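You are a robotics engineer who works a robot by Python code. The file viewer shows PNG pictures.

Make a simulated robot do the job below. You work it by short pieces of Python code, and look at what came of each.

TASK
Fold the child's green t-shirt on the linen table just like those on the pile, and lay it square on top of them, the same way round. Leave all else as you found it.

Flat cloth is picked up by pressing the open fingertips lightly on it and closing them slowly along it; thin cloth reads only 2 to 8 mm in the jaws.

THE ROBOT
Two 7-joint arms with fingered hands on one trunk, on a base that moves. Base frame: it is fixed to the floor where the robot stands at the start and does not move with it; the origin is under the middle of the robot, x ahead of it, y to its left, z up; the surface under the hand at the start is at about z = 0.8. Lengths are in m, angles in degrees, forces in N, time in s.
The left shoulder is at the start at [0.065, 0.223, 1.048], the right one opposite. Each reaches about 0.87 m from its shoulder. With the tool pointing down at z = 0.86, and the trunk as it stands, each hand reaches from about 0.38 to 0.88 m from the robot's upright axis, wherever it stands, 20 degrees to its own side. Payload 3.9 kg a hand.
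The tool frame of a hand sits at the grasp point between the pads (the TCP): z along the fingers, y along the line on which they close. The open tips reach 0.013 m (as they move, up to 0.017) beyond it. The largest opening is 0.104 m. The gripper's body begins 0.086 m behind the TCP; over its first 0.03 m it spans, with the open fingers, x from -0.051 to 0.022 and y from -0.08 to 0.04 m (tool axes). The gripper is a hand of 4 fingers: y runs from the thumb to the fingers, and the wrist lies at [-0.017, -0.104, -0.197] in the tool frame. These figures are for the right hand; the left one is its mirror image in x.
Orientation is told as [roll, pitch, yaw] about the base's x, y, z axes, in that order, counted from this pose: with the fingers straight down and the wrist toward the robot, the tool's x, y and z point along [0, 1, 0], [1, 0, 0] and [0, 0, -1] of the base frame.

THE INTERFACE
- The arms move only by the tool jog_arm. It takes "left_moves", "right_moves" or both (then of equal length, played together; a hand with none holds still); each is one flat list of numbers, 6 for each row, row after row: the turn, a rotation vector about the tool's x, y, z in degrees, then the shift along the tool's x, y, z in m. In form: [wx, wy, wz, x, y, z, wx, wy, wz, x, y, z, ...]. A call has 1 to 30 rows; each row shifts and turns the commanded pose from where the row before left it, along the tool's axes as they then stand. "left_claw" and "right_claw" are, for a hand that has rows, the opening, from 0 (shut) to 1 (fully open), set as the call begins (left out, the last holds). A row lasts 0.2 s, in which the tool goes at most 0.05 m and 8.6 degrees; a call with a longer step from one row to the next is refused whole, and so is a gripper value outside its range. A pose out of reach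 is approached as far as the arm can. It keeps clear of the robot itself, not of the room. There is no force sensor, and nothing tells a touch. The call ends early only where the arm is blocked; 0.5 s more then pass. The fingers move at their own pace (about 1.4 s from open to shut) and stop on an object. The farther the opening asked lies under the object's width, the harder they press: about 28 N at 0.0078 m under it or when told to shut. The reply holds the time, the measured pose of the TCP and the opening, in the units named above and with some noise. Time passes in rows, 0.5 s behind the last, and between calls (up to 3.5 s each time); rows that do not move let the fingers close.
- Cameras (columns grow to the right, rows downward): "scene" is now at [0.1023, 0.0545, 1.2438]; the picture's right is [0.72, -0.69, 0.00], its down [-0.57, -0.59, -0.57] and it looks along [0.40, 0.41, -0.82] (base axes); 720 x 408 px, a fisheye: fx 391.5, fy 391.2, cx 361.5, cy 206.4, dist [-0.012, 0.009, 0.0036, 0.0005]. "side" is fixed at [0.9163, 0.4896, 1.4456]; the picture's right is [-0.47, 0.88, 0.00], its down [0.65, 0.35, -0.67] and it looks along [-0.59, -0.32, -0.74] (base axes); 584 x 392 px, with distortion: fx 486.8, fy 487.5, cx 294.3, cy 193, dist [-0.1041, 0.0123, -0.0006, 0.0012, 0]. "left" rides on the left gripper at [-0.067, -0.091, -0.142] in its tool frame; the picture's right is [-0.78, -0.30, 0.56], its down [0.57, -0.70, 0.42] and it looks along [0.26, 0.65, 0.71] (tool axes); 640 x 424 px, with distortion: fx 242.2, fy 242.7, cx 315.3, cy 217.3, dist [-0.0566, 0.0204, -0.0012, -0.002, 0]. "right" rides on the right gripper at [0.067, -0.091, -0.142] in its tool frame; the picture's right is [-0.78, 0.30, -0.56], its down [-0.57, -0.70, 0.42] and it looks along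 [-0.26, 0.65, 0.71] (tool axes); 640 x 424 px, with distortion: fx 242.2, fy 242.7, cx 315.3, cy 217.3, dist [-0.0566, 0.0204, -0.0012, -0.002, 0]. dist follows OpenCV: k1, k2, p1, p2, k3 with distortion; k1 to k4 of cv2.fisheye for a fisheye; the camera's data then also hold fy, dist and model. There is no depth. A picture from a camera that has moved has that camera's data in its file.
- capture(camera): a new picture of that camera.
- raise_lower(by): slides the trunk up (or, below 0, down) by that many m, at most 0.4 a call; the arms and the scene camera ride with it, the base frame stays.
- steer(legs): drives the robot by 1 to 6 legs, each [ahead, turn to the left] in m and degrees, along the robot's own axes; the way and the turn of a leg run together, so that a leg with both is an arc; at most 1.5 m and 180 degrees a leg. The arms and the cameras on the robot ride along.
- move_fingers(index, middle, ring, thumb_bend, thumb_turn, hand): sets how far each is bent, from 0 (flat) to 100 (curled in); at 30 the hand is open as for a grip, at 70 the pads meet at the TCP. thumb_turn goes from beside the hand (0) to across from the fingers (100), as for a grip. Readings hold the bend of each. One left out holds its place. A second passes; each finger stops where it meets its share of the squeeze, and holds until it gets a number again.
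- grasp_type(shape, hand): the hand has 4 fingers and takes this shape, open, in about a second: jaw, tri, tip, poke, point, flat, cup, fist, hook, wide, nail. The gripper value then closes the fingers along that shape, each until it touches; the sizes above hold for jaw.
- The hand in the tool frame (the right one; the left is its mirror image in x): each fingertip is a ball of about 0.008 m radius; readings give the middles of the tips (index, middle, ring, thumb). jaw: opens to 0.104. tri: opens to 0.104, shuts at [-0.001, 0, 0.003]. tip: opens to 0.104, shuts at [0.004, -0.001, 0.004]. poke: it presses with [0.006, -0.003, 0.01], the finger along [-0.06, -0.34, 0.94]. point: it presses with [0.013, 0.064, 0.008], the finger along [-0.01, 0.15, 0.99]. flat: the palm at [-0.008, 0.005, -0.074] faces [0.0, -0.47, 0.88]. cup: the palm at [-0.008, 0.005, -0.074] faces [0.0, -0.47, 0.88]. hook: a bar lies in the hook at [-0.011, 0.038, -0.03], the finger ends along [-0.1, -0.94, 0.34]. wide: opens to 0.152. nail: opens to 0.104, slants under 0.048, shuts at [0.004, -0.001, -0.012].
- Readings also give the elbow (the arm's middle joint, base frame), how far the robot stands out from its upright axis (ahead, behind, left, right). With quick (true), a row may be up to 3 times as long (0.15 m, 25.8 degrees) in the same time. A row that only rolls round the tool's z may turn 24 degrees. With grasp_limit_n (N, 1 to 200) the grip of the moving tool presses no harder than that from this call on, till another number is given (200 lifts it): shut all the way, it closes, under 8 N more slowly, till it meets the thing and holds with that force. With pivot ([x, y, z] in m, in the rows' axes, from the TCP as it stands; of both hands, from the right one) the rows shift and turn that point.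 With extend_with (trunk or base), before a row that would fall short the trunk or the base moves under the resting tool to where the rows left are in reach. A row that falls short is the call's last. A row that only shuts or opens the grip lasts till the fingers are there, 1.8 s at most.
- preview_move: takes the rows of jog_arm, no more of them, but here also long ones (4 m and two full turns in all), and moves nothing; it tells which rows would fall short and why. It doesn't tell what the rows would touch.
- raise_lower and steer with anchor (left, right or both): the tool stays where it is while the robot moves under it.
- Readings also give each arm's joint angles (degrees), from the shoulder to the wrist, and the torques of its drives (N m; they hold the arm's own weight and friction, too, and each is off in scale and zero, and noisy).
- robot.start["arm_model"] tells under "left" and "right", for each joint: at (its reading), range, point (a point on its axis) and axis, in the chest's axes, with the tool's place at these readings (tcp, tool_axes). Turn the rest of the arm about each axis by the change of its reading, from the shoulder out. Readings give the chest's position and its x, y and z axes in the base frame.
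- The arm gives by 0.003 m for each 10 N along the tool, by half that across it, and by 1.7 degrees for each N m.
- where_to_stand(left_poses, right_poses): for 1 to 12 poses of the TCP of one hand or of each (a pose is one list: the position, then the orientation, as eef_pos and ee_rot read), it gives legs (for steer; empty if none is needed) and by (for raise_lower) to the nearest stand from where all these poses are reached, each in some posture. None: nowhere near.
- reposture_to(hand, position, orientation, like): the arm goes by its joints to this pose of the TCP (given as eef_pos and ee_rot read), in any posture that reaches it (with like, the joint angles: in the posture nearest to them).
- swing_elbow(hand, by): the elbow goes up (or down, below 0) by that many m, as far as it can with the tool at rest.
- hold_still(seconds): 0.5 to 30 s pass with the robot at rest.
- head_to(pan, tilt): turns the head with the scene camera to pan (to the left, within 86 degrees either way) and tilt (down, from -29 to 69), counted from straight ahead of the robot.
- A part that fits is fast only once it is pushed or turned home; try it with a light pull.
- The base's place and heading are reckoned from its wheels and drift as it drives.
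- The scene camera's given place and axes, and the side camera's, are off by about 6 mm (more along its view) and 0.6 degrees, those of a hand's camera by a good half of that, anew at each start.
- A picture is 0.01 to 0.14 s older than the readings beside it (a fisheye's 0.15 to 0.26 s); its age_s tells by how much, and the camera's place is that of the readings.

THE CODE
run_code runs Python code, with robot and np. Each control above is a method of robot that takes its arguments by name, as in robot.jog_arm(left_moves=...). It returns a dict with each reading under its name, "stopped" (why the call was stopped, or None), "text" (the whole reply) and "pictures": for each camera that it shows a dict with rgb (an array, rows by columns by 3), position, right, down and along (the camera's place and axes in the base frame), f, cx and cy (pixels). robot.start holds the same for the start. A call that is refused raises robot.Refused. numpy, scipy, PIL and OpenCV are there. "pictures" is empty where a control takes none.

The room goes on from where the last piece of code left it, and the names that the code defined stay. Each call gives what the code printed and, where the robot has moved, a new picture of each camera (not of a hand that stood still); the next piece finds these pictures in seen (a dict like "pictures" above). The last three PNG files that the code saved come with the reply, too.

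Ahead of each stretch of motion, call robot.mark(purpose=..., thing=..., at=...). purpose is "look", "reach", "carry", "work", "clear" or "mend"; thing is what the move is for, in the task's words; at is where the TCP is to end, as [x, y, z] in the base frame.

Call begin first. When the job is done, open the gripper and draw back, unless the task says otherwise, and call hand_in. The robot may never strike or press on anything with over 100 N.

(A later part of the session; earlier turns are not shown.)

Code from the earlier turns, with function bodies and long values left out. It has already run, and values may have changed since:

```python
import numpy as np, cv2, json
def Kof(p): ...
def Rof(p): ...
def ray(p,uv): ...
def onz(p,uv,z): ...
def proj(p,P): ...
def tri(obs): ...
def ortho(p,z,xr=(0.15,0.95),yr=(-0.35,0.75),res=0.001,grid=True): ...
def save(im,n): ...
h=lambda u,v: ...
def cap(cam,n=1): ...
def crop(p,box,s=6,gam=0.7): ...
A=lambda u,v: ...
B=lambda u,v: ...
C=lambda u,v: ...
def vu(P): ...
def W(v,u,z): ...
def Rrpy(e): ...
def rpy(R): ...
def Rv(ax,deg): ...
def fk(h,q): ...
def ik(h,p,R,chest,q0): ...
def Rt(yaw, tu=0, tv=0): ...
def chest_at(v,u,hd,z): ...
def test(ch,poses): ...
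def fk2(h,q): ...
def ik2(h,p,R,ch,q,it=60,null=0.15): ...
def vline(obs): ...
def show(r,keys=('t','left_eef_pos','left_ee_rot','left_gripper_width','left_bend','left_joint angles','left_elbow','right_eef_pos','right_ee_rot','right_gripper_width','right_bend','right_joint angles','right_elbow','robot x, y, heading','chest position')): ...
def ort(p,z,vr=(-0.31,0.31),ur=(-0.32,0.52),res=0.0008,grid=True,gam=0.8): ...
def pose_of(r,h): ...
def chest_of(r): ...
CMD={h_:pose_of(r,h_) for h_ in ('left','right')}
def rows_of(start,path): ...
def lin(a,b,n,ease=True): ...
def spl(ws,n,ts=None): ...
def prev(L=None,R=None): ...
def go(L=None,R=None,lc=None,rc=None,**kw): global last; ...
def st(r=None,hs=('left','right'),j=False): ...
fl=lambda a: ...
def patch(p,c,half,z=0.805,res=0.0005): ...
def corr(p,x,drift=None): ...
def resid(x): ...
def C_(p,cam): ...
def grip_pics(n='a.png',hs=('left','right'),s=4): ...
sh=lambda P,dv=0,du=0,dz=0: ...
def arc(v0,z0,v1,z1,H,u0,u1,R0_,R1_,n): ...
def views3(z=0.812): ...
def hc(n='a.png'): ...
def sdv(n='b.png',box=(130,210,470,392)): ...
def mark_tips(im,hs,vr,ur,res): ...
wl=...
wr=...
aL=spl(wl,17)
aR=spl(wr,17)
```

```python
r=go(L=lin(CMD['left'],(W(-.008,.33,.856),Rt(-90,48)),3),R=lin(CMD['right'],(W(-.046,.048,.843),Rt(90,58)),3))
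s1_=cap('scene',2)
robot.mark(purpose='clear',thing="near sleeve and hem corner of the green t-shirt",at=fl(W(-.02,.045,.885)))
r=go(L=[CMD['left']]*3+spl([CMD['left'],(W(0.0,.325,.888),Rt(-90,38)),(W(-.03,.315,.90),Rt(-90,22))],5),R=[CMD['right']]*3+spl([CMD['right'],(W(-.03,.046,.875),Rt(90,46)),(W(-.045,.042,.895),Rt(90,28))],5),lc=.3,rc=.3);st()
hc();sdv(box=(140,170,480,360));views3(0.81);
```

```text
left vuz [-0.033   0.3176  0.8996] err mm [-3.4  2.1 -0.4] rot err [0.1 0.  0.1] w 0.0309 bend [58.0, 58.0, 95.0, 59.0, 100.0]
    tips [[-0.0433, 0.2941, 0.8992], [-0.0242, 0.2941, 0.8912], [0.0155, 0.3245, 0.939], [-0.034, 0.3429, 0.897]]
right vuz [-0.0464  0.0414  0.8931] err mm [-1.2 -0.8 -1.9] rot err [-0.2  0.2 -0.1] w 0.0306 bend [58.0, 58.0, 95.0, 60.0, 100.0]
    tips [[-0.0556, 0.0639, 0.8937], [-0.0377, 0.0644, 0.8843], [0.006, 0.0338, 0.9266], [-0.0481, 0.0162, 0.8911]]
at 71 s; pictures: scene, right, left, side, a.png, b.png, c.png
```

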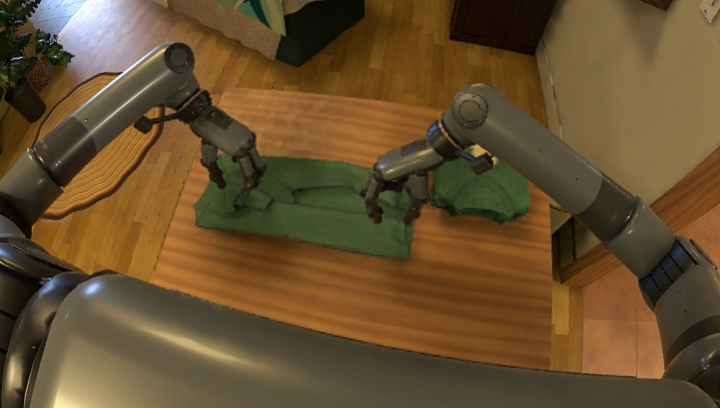

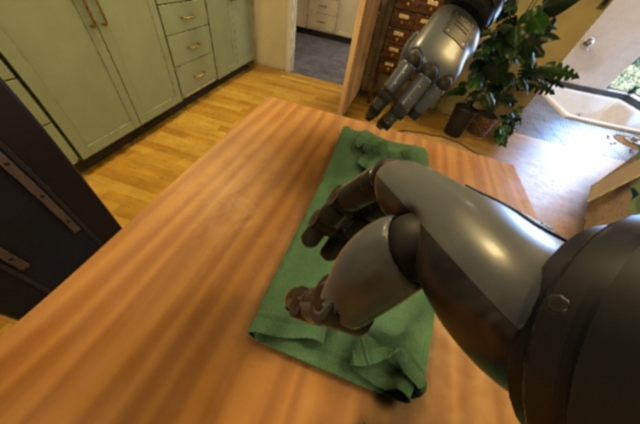

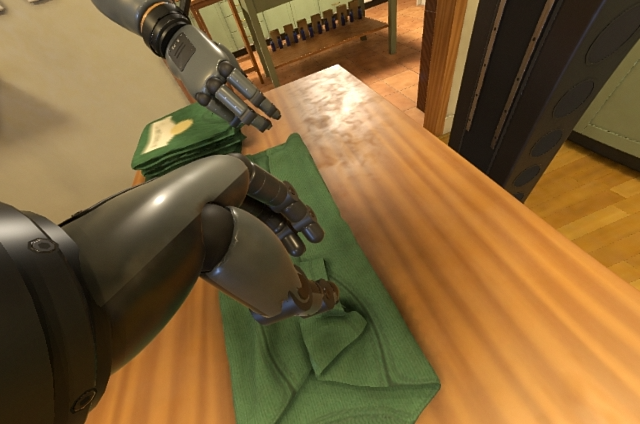

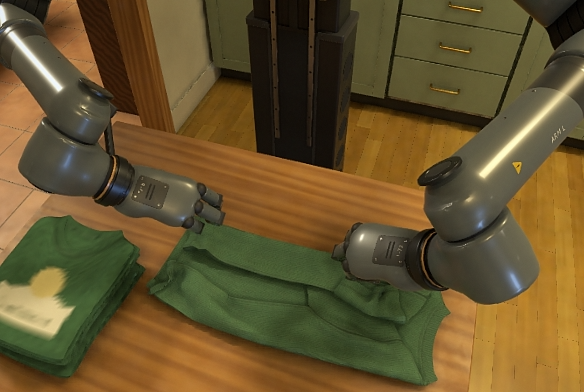

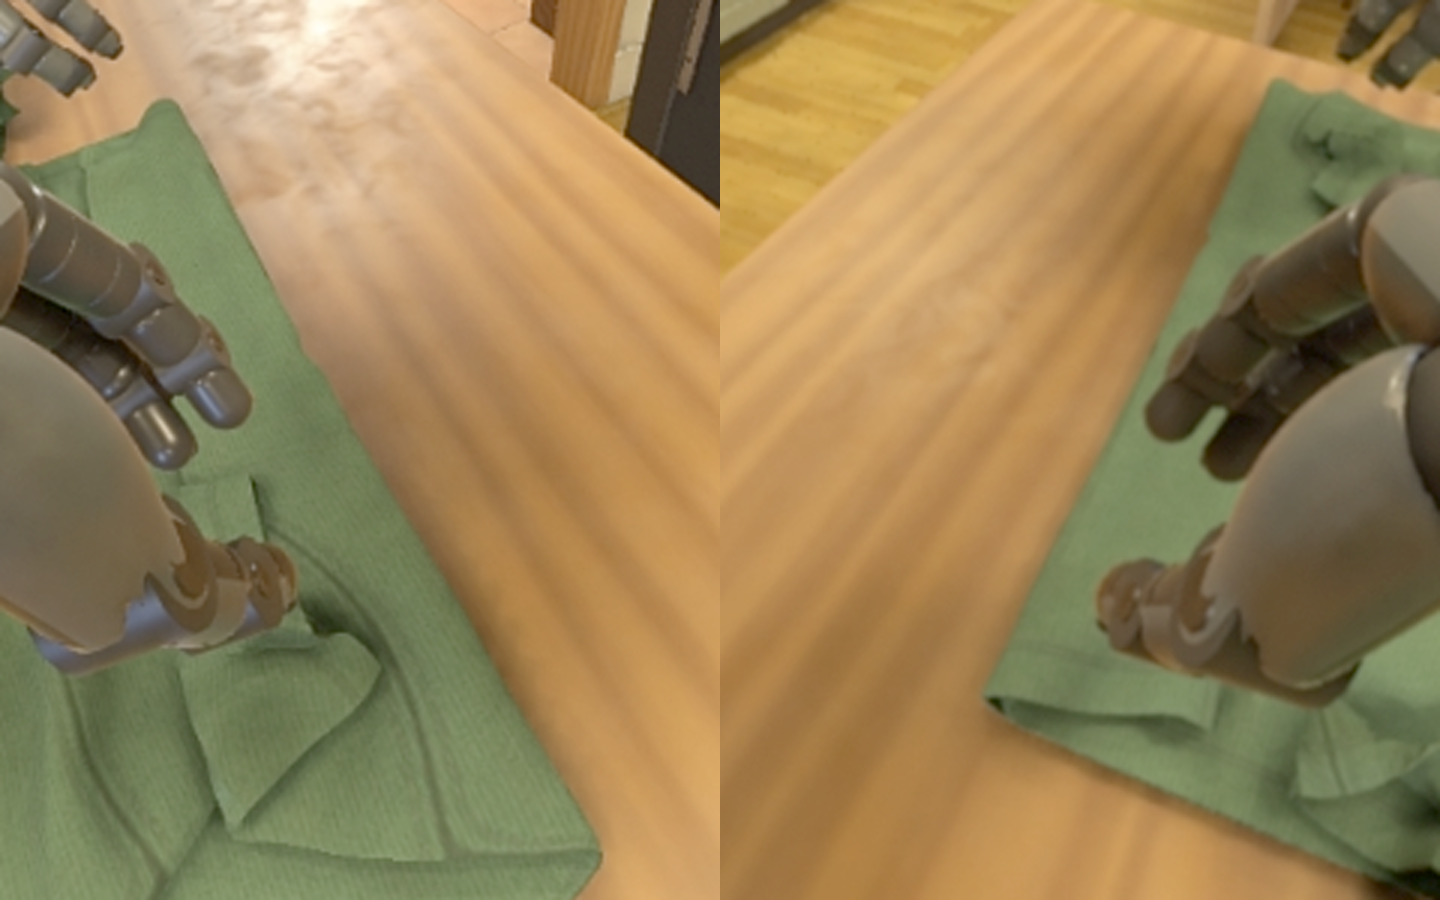

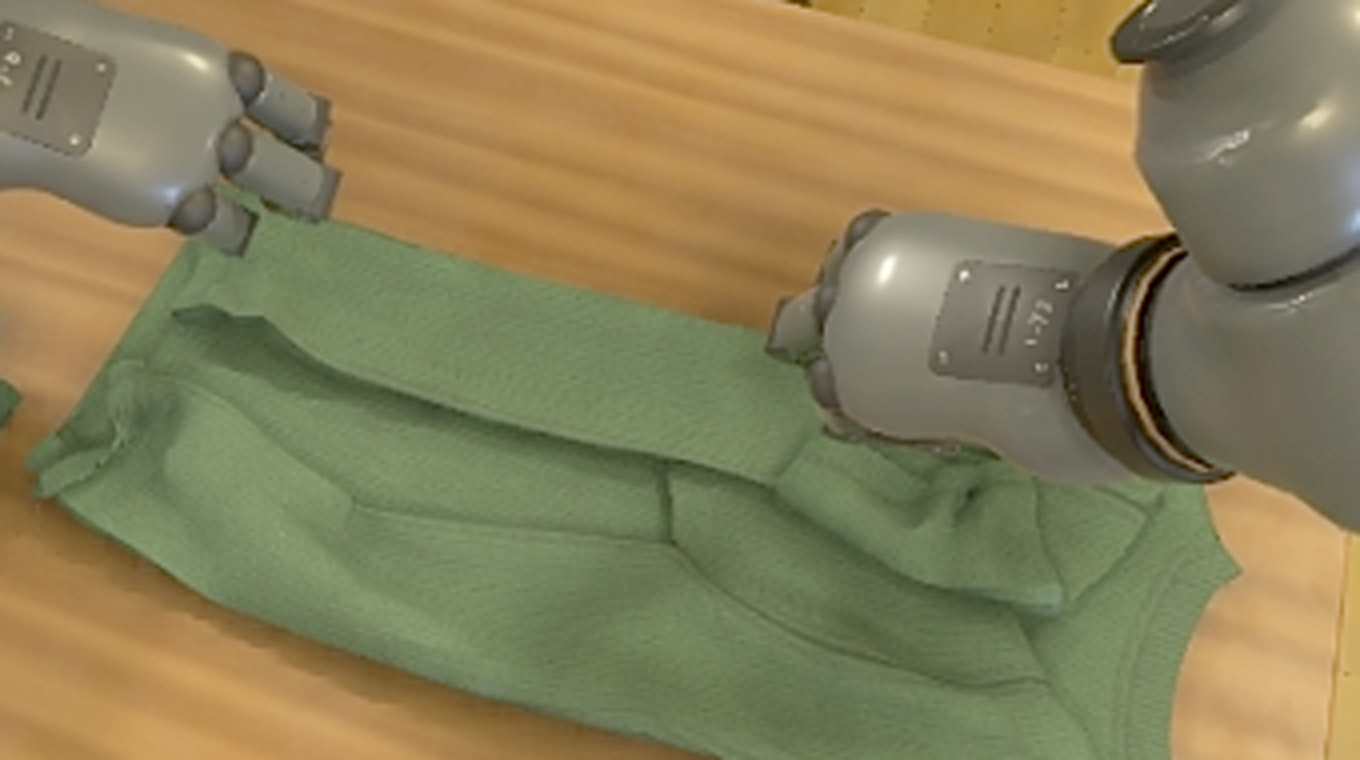

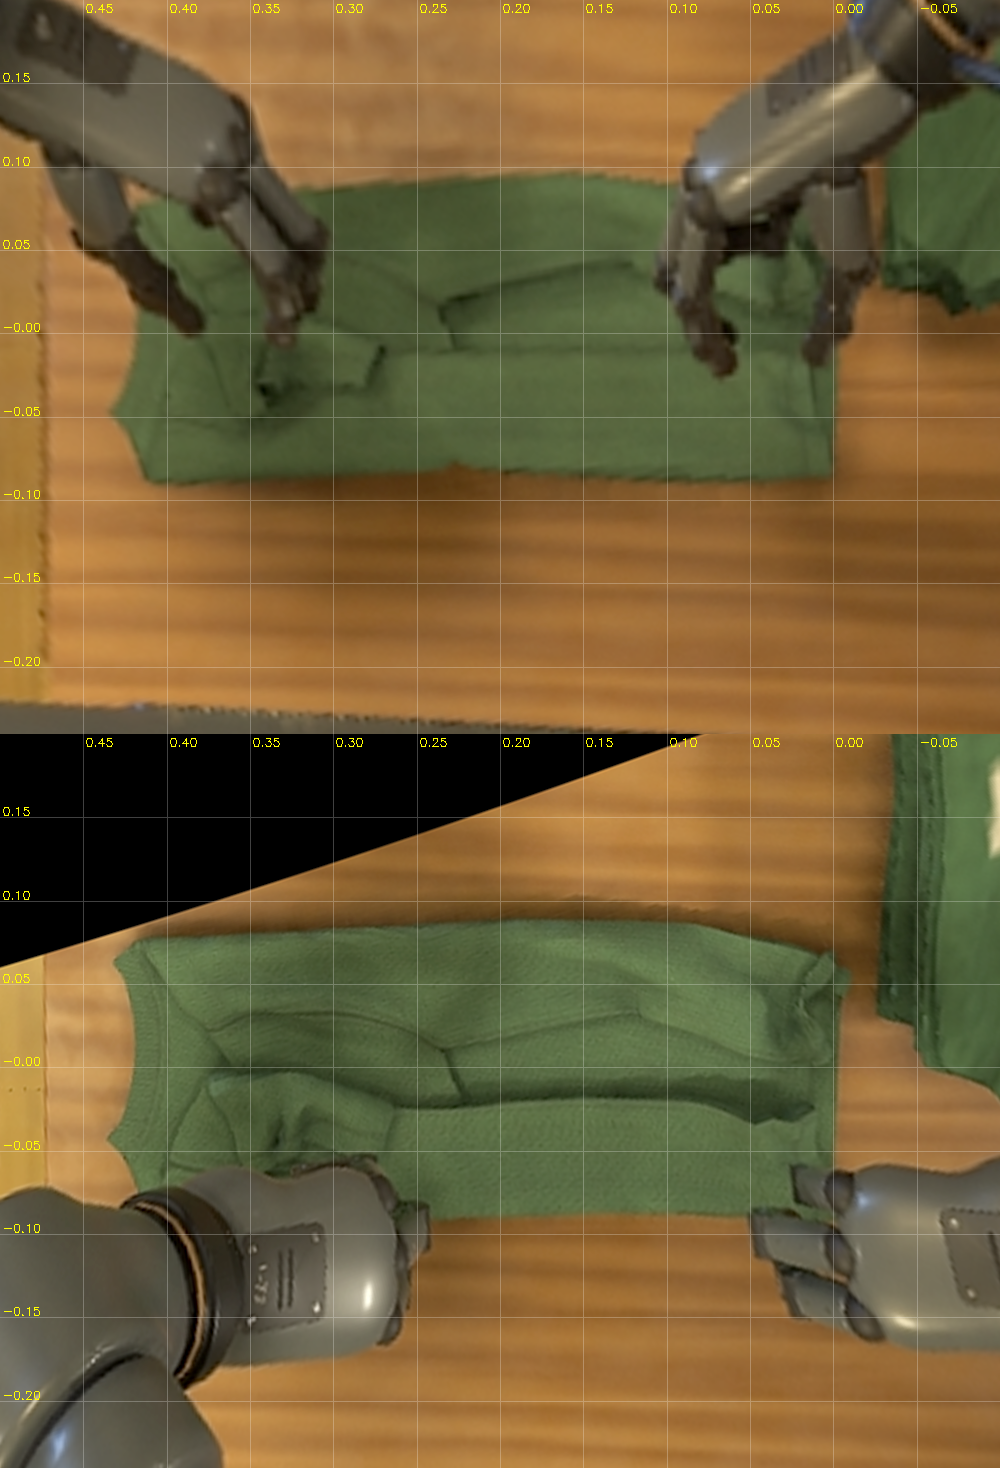

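```python
robot.mark(purpose='work',thing="smooth the near sleeve of the green t-shirt flat",at=fl(W(.09,.33,.84)))
RL_=Rt(-90,8,1)
fL=spl([CMD['left'],(W(-.078,.321,.878),Rt(-90,10,1)),(W(-.088,.323,.845),RL_),(W(-.065,.323,.836),RL_),(W(-.03,.323,.835),RL_),(W(.015,.324,.836),RL_)],13)
r=go(L=fL,lc=.25);st(hs=['left'])
hc();sdv(box=(140,170,480,380))
```

```text
left vuz [0.0152 0.327  0.8357] err mm [-0.3  3.  -0.3] rot err [-0.1  0.1 -0. ] w 0.024 bend [60.0, 60.0, 95.0, 61.0, 100.0]
    tips [[0.0057, 0.3067, 0.8321], [0.0262, 0.3064, 0.8308], [0.0526, 0.3351, 0.8856], [0.0152, 0.3486, 0.8322]]
at 74 s; pictures: scene, left, side, a.png, b.png
```

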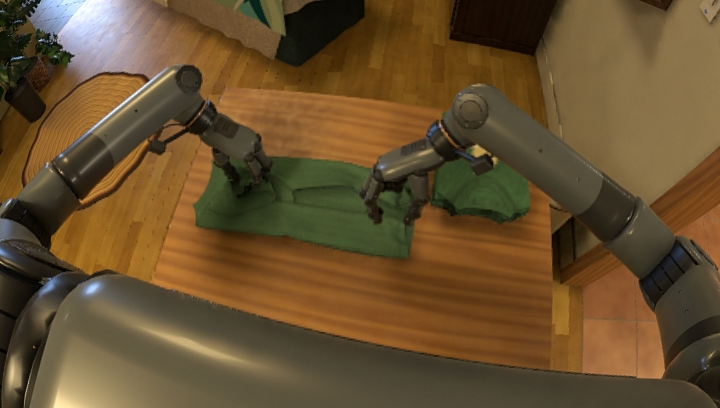

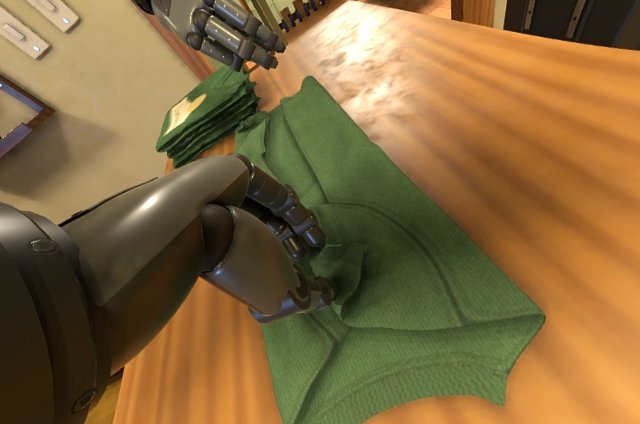

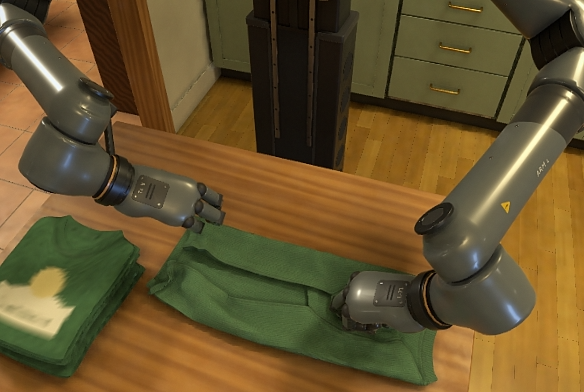

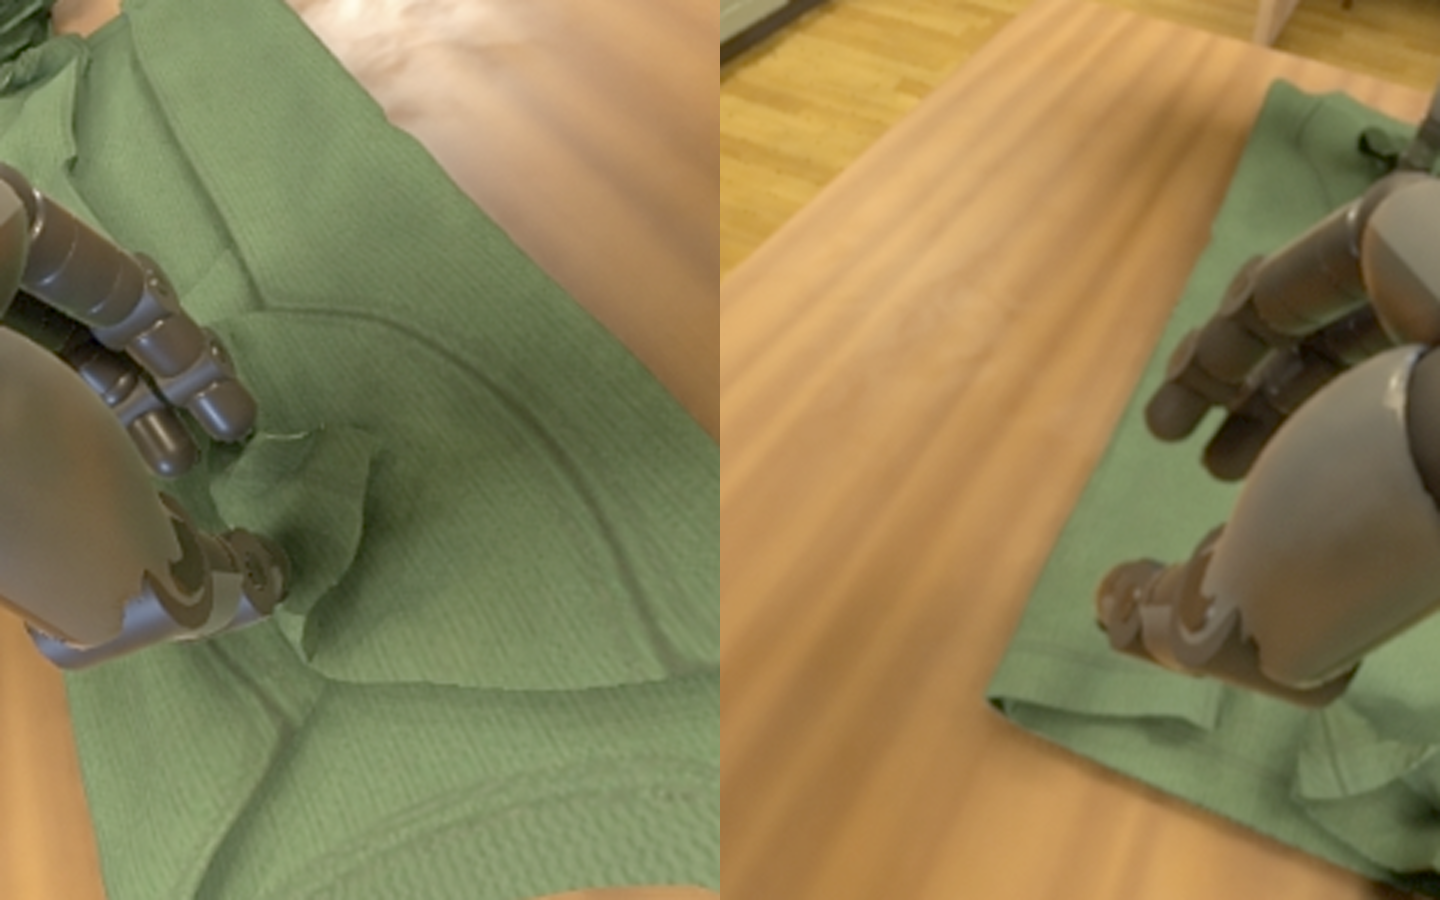

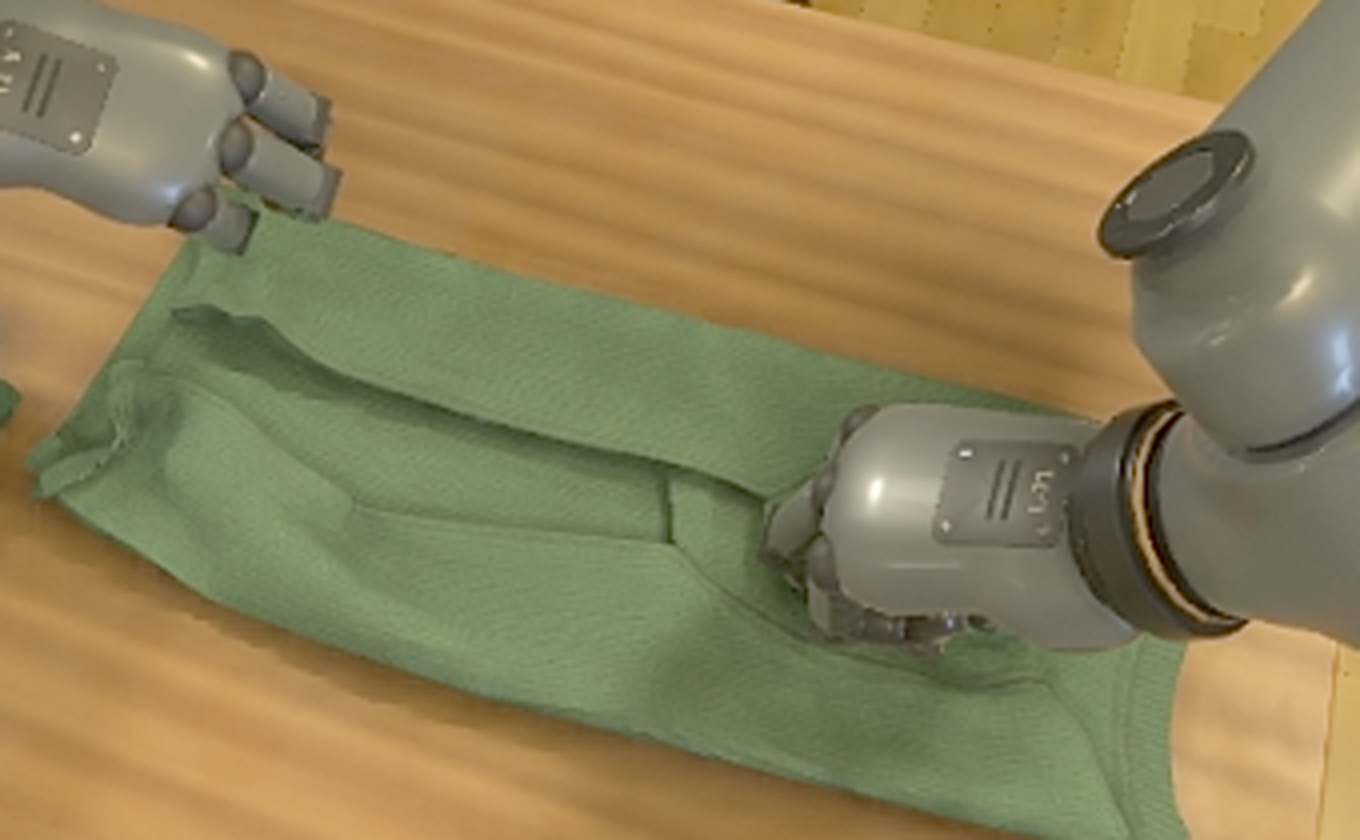

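```python
fL=spl([CMD['left'],(W(.05,.322,.8355),RL_),(W(.085,.322,.836),RL_),(W(.112,.318,.85),RL_),(W(.11,.30,.89),Rt(-80,0))],10)
r=go(L=fL);st(hs=['left'])
hc();sdv(box=(140,200,480,392));views3(0.812);
```

```text
left vuz [0.1076 0.3018 0.8886] err mm [-2.6  1.4 -1.4] rot err [0.1 0.  0.1] w 0.024 bend [60.0, 60.0, 95.0, 61.0, 100.0]
    tips [[0.1023, 0.2804, 0.8833], [0.1225, 0.2836, 0.8849], [0.1362, 0.3138, 0.9433], [0.1044, 0.3232, 0.8856]]
at 77 s; pictures: scene, left, side, a.png, b.png, c.png
```

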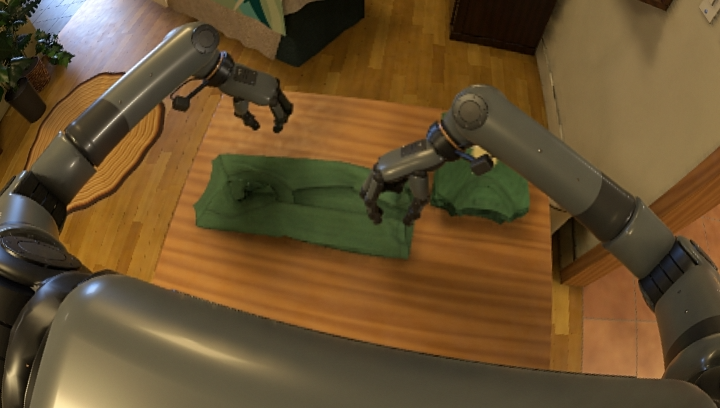

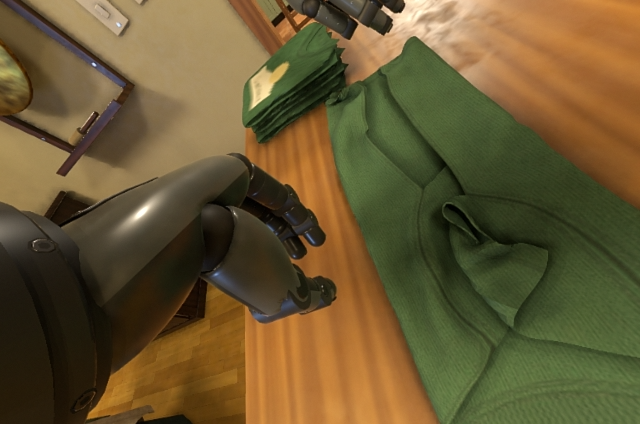

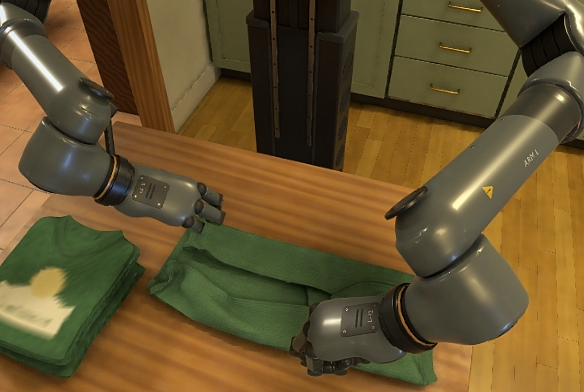

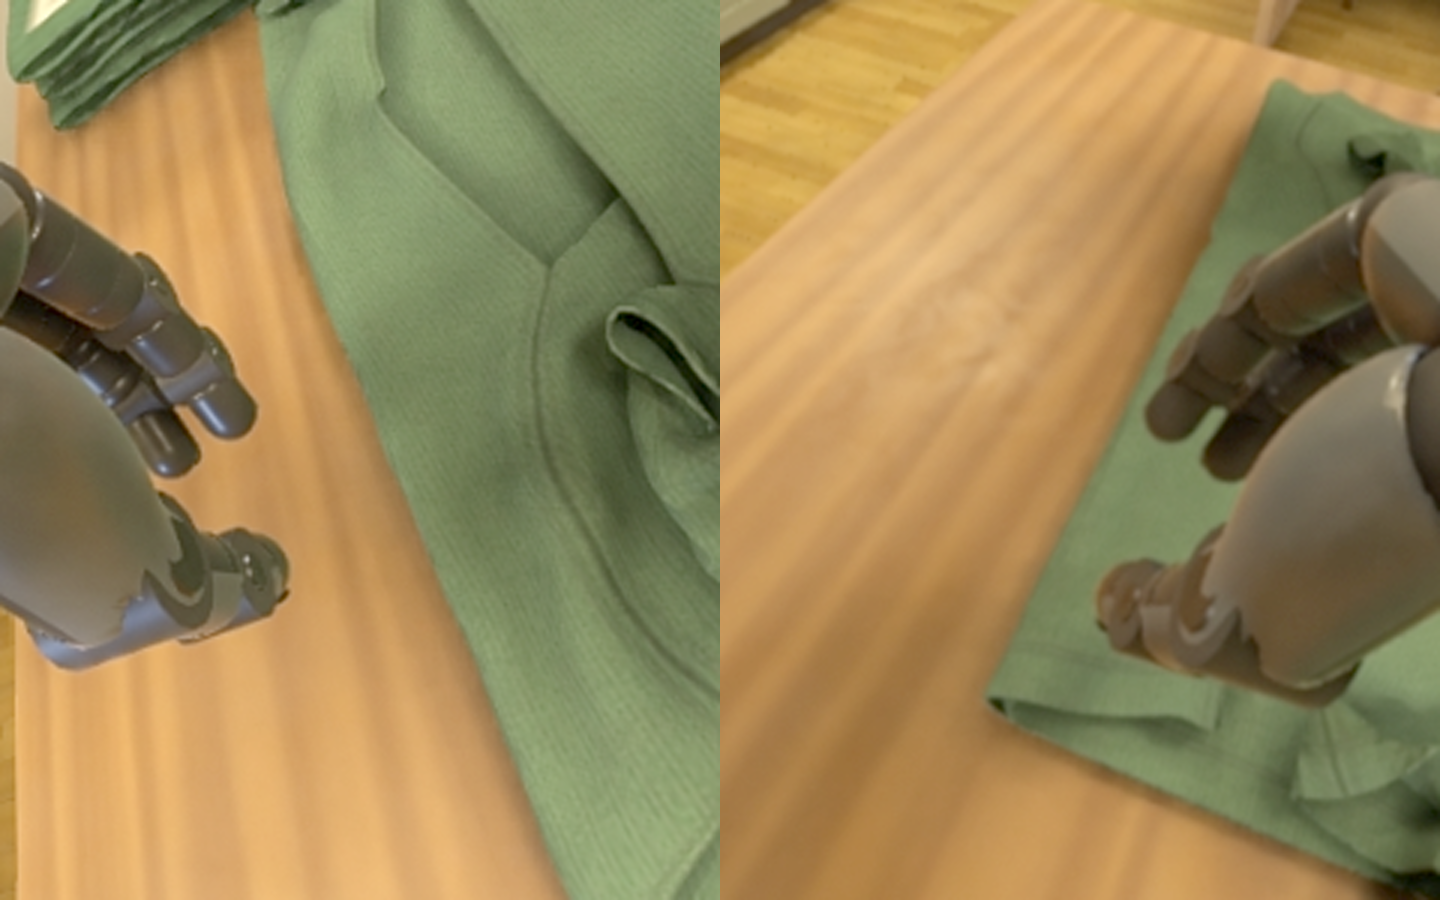

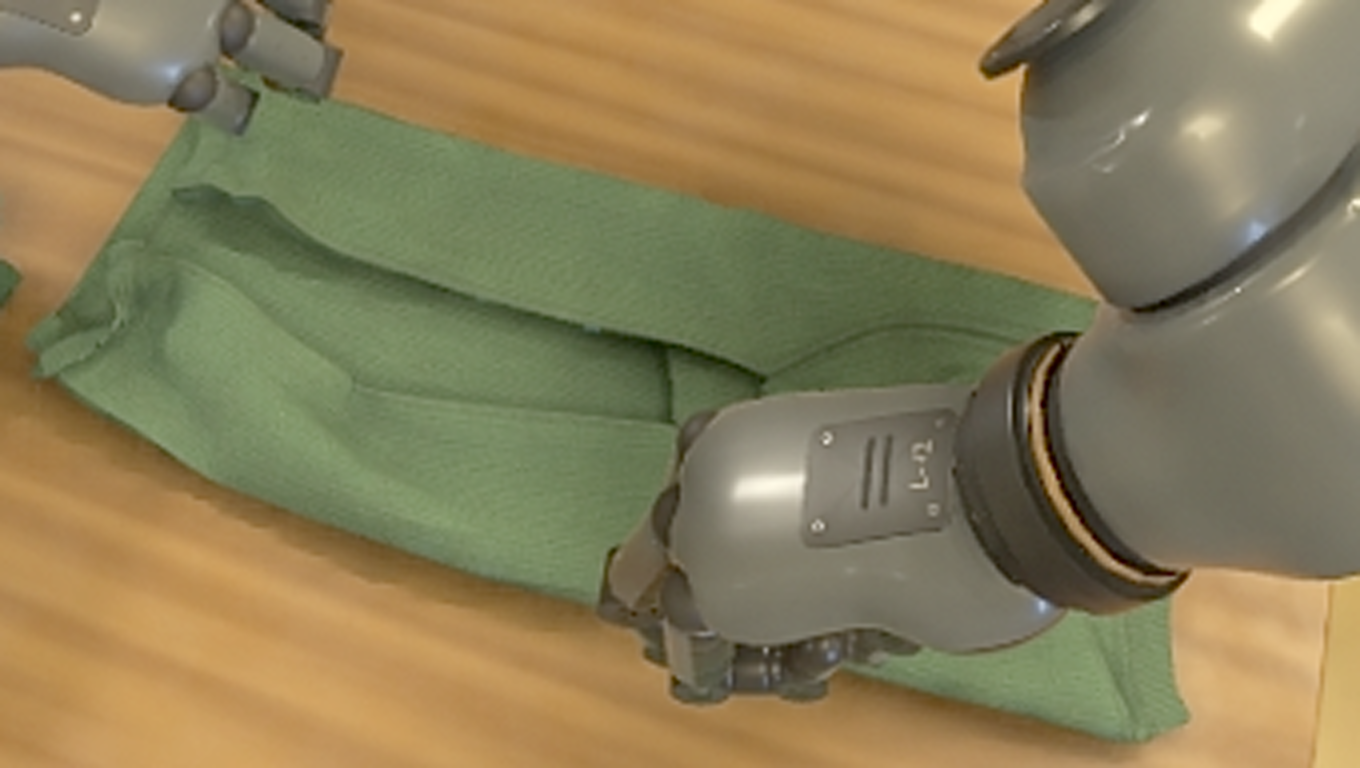

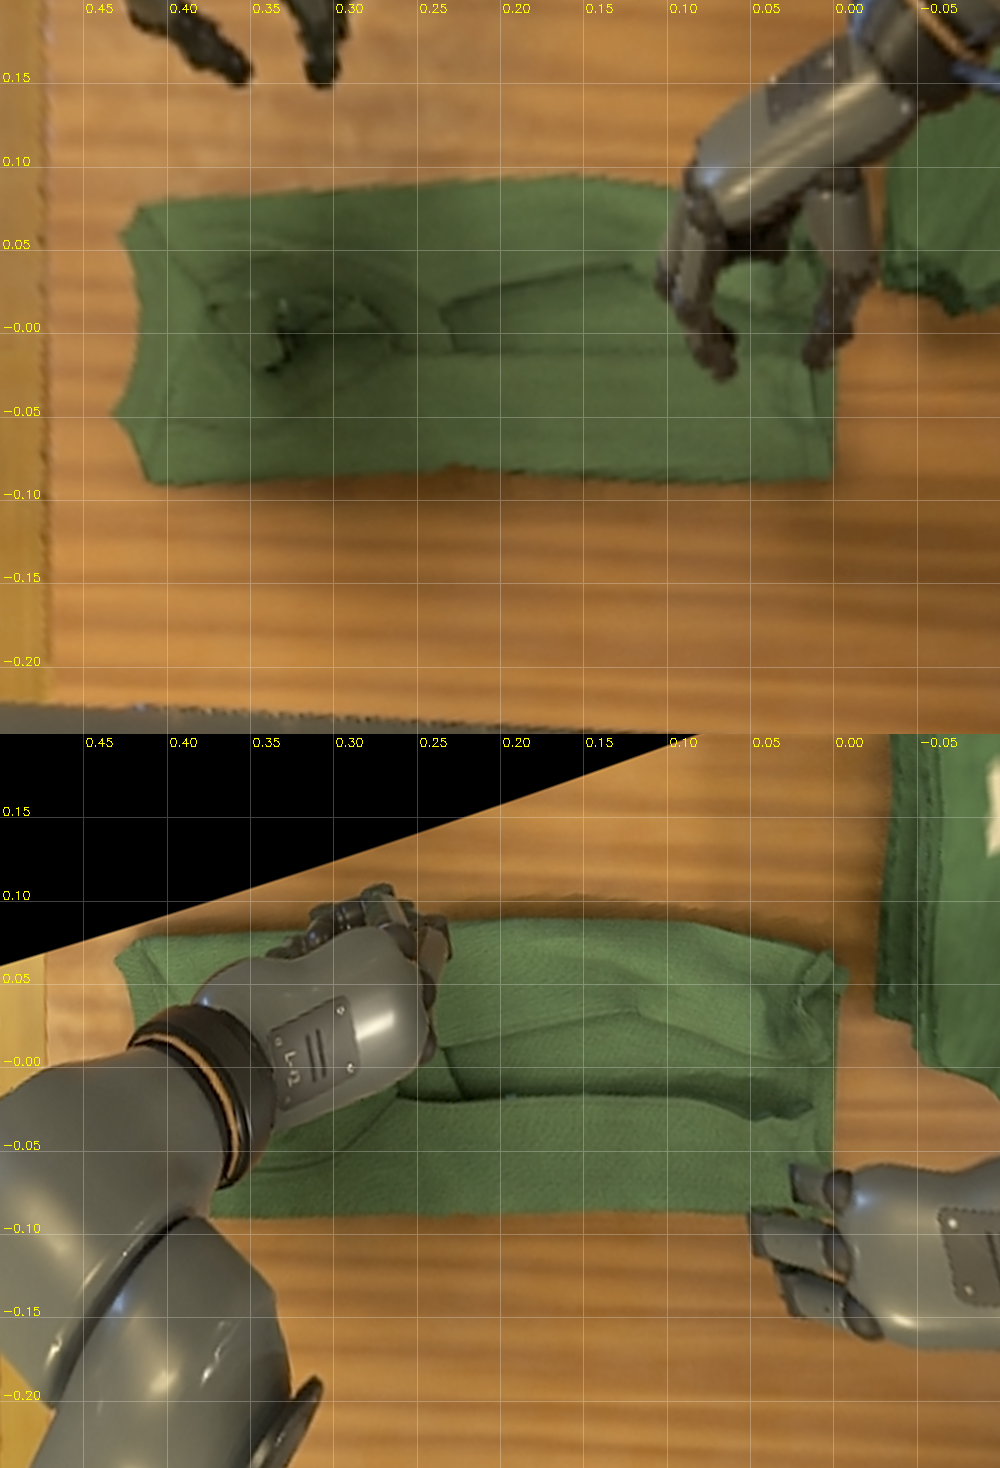

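```python
s_=C_(cap('scene',4),'scene');l_=C_(cap('left',2),'left')
save(crop(s_,(190,145,320,240),9,0.6),'a.png');save(crop(l_,(400,170,600,370),5,0.6),'b.png')
for nm,uv in [('tip',(549,251)),('curl top',(514,328)),('curl low',(443,208)),('mid',(490,243))]:
    print(nm,[np.r_[vu(onz(l_,[uv],z)[0]),z].round(3).tolist() for z in (.815,.825,.835)], [proj(s_,onz(l_,[uv],z)).round(1).tolist() for z in (.815,.825,.835)])
```

```text
tip [[-0.037, 0.33, 0.815], [-0.034, 0.333, 0.825], [-0.031, 0.335, 0.835]] [[[239.7, 206.6]], [[237.6, 202.8]], [[235.5, 199.0]]]
curl top [[0.008, 0.368, 0.815], [0.008, 0.369, 0.825], [0.009, 0.369, 0.835]] [[[228.8, 184.3]], [[227.3, 181.5]], [[225.7, 178.6]]]
curl low [[0.007, 0.265, 0.815], [0.008, 0.27, 0.825], [0.008, 0.276, 0.835]] [[[276.8, 191.5]], [[273.3, 188.3]], [[269.7, 185.0]]]
mid [[-0.009, 0.31, 0.815], [-0.007, 0.313, 0.825], [-0.006, 0.317, 0.835]] [[[253.1, 195.5]], [[250.5, 192.1]], [[247.9, 188.7]]]
at 77 s; pictures: a.png, b.png
```

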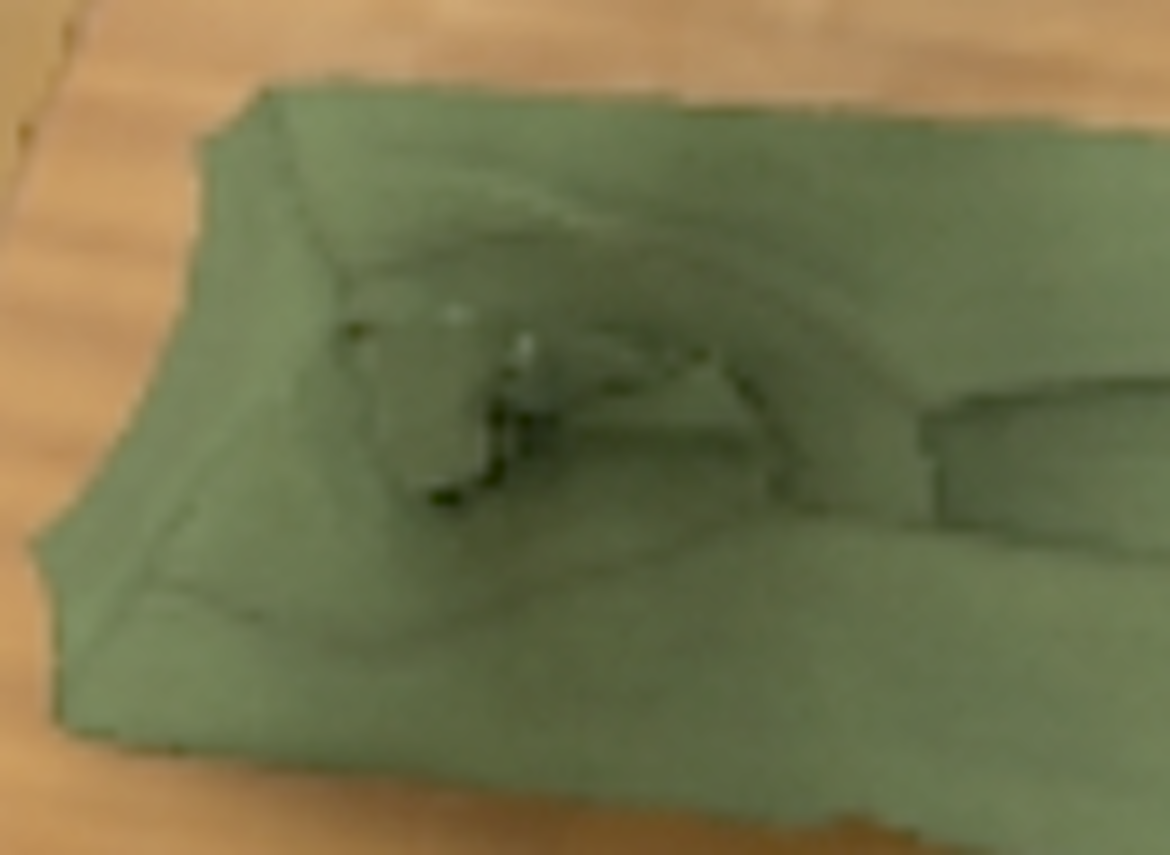

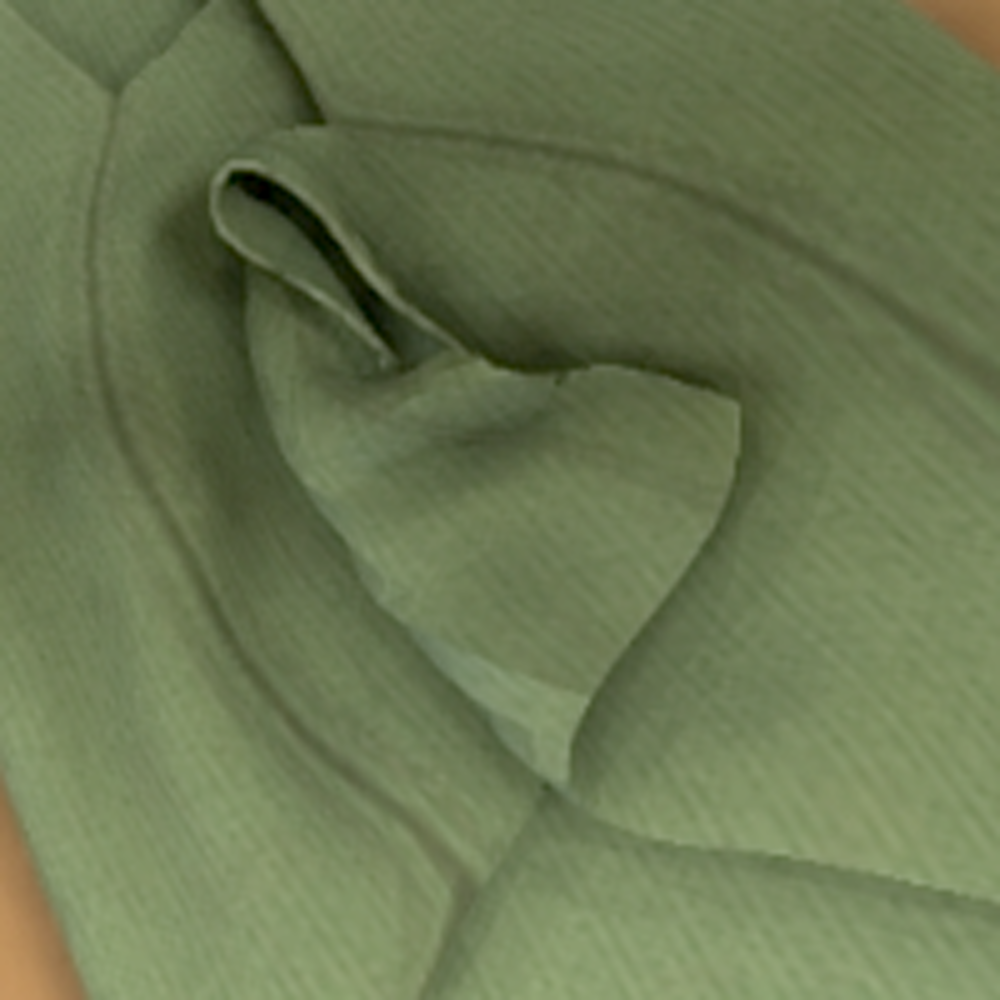

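```python
robot.mark(purpose='mend',thing="near sleeve's tip of the green t-shirt, still turned back",at=fl(W(.085,.325,.833)))
RL_=Rt(-90,0,1)
fL=spl([CMD['left'],(W(0.0,.325,.885),RL_),(W(-.058,.333,.865),RL_),(W(-.066,.334,.835),RL_),(W(-.045,.333,.830),RL_),(W(-.01,.331,.830),RL_),(W(.025,.328,.8305),RL_)],17,ts=[0,.22,.42,.56,.68,.84,1])
r=go(L=fL,lc=.03);st(hs=['left'])
save(crop(cap('left',2),(240,140,520,400),4,0.6),'a.png');sdv(box=(140,200,480,392))
```

```text
left vuz [0.0224 0.3287 0.8302] err mm [-2.7  0.2 -0.3] rot err [-0.2 -0.3  0.1] w 0.0033 bend [69.0, 69.0, 95.0, 69.0, 100.0]
    tips [[0.0143, 0.3193, 0.8266], [0.0328, 0.3193, 0.8269], [0.0529, 0.3367, 0.8846], [0.0228, 0.3384, 0.8268]]
at 81 s; pictures: scene, left, side, a.png, b.png
```

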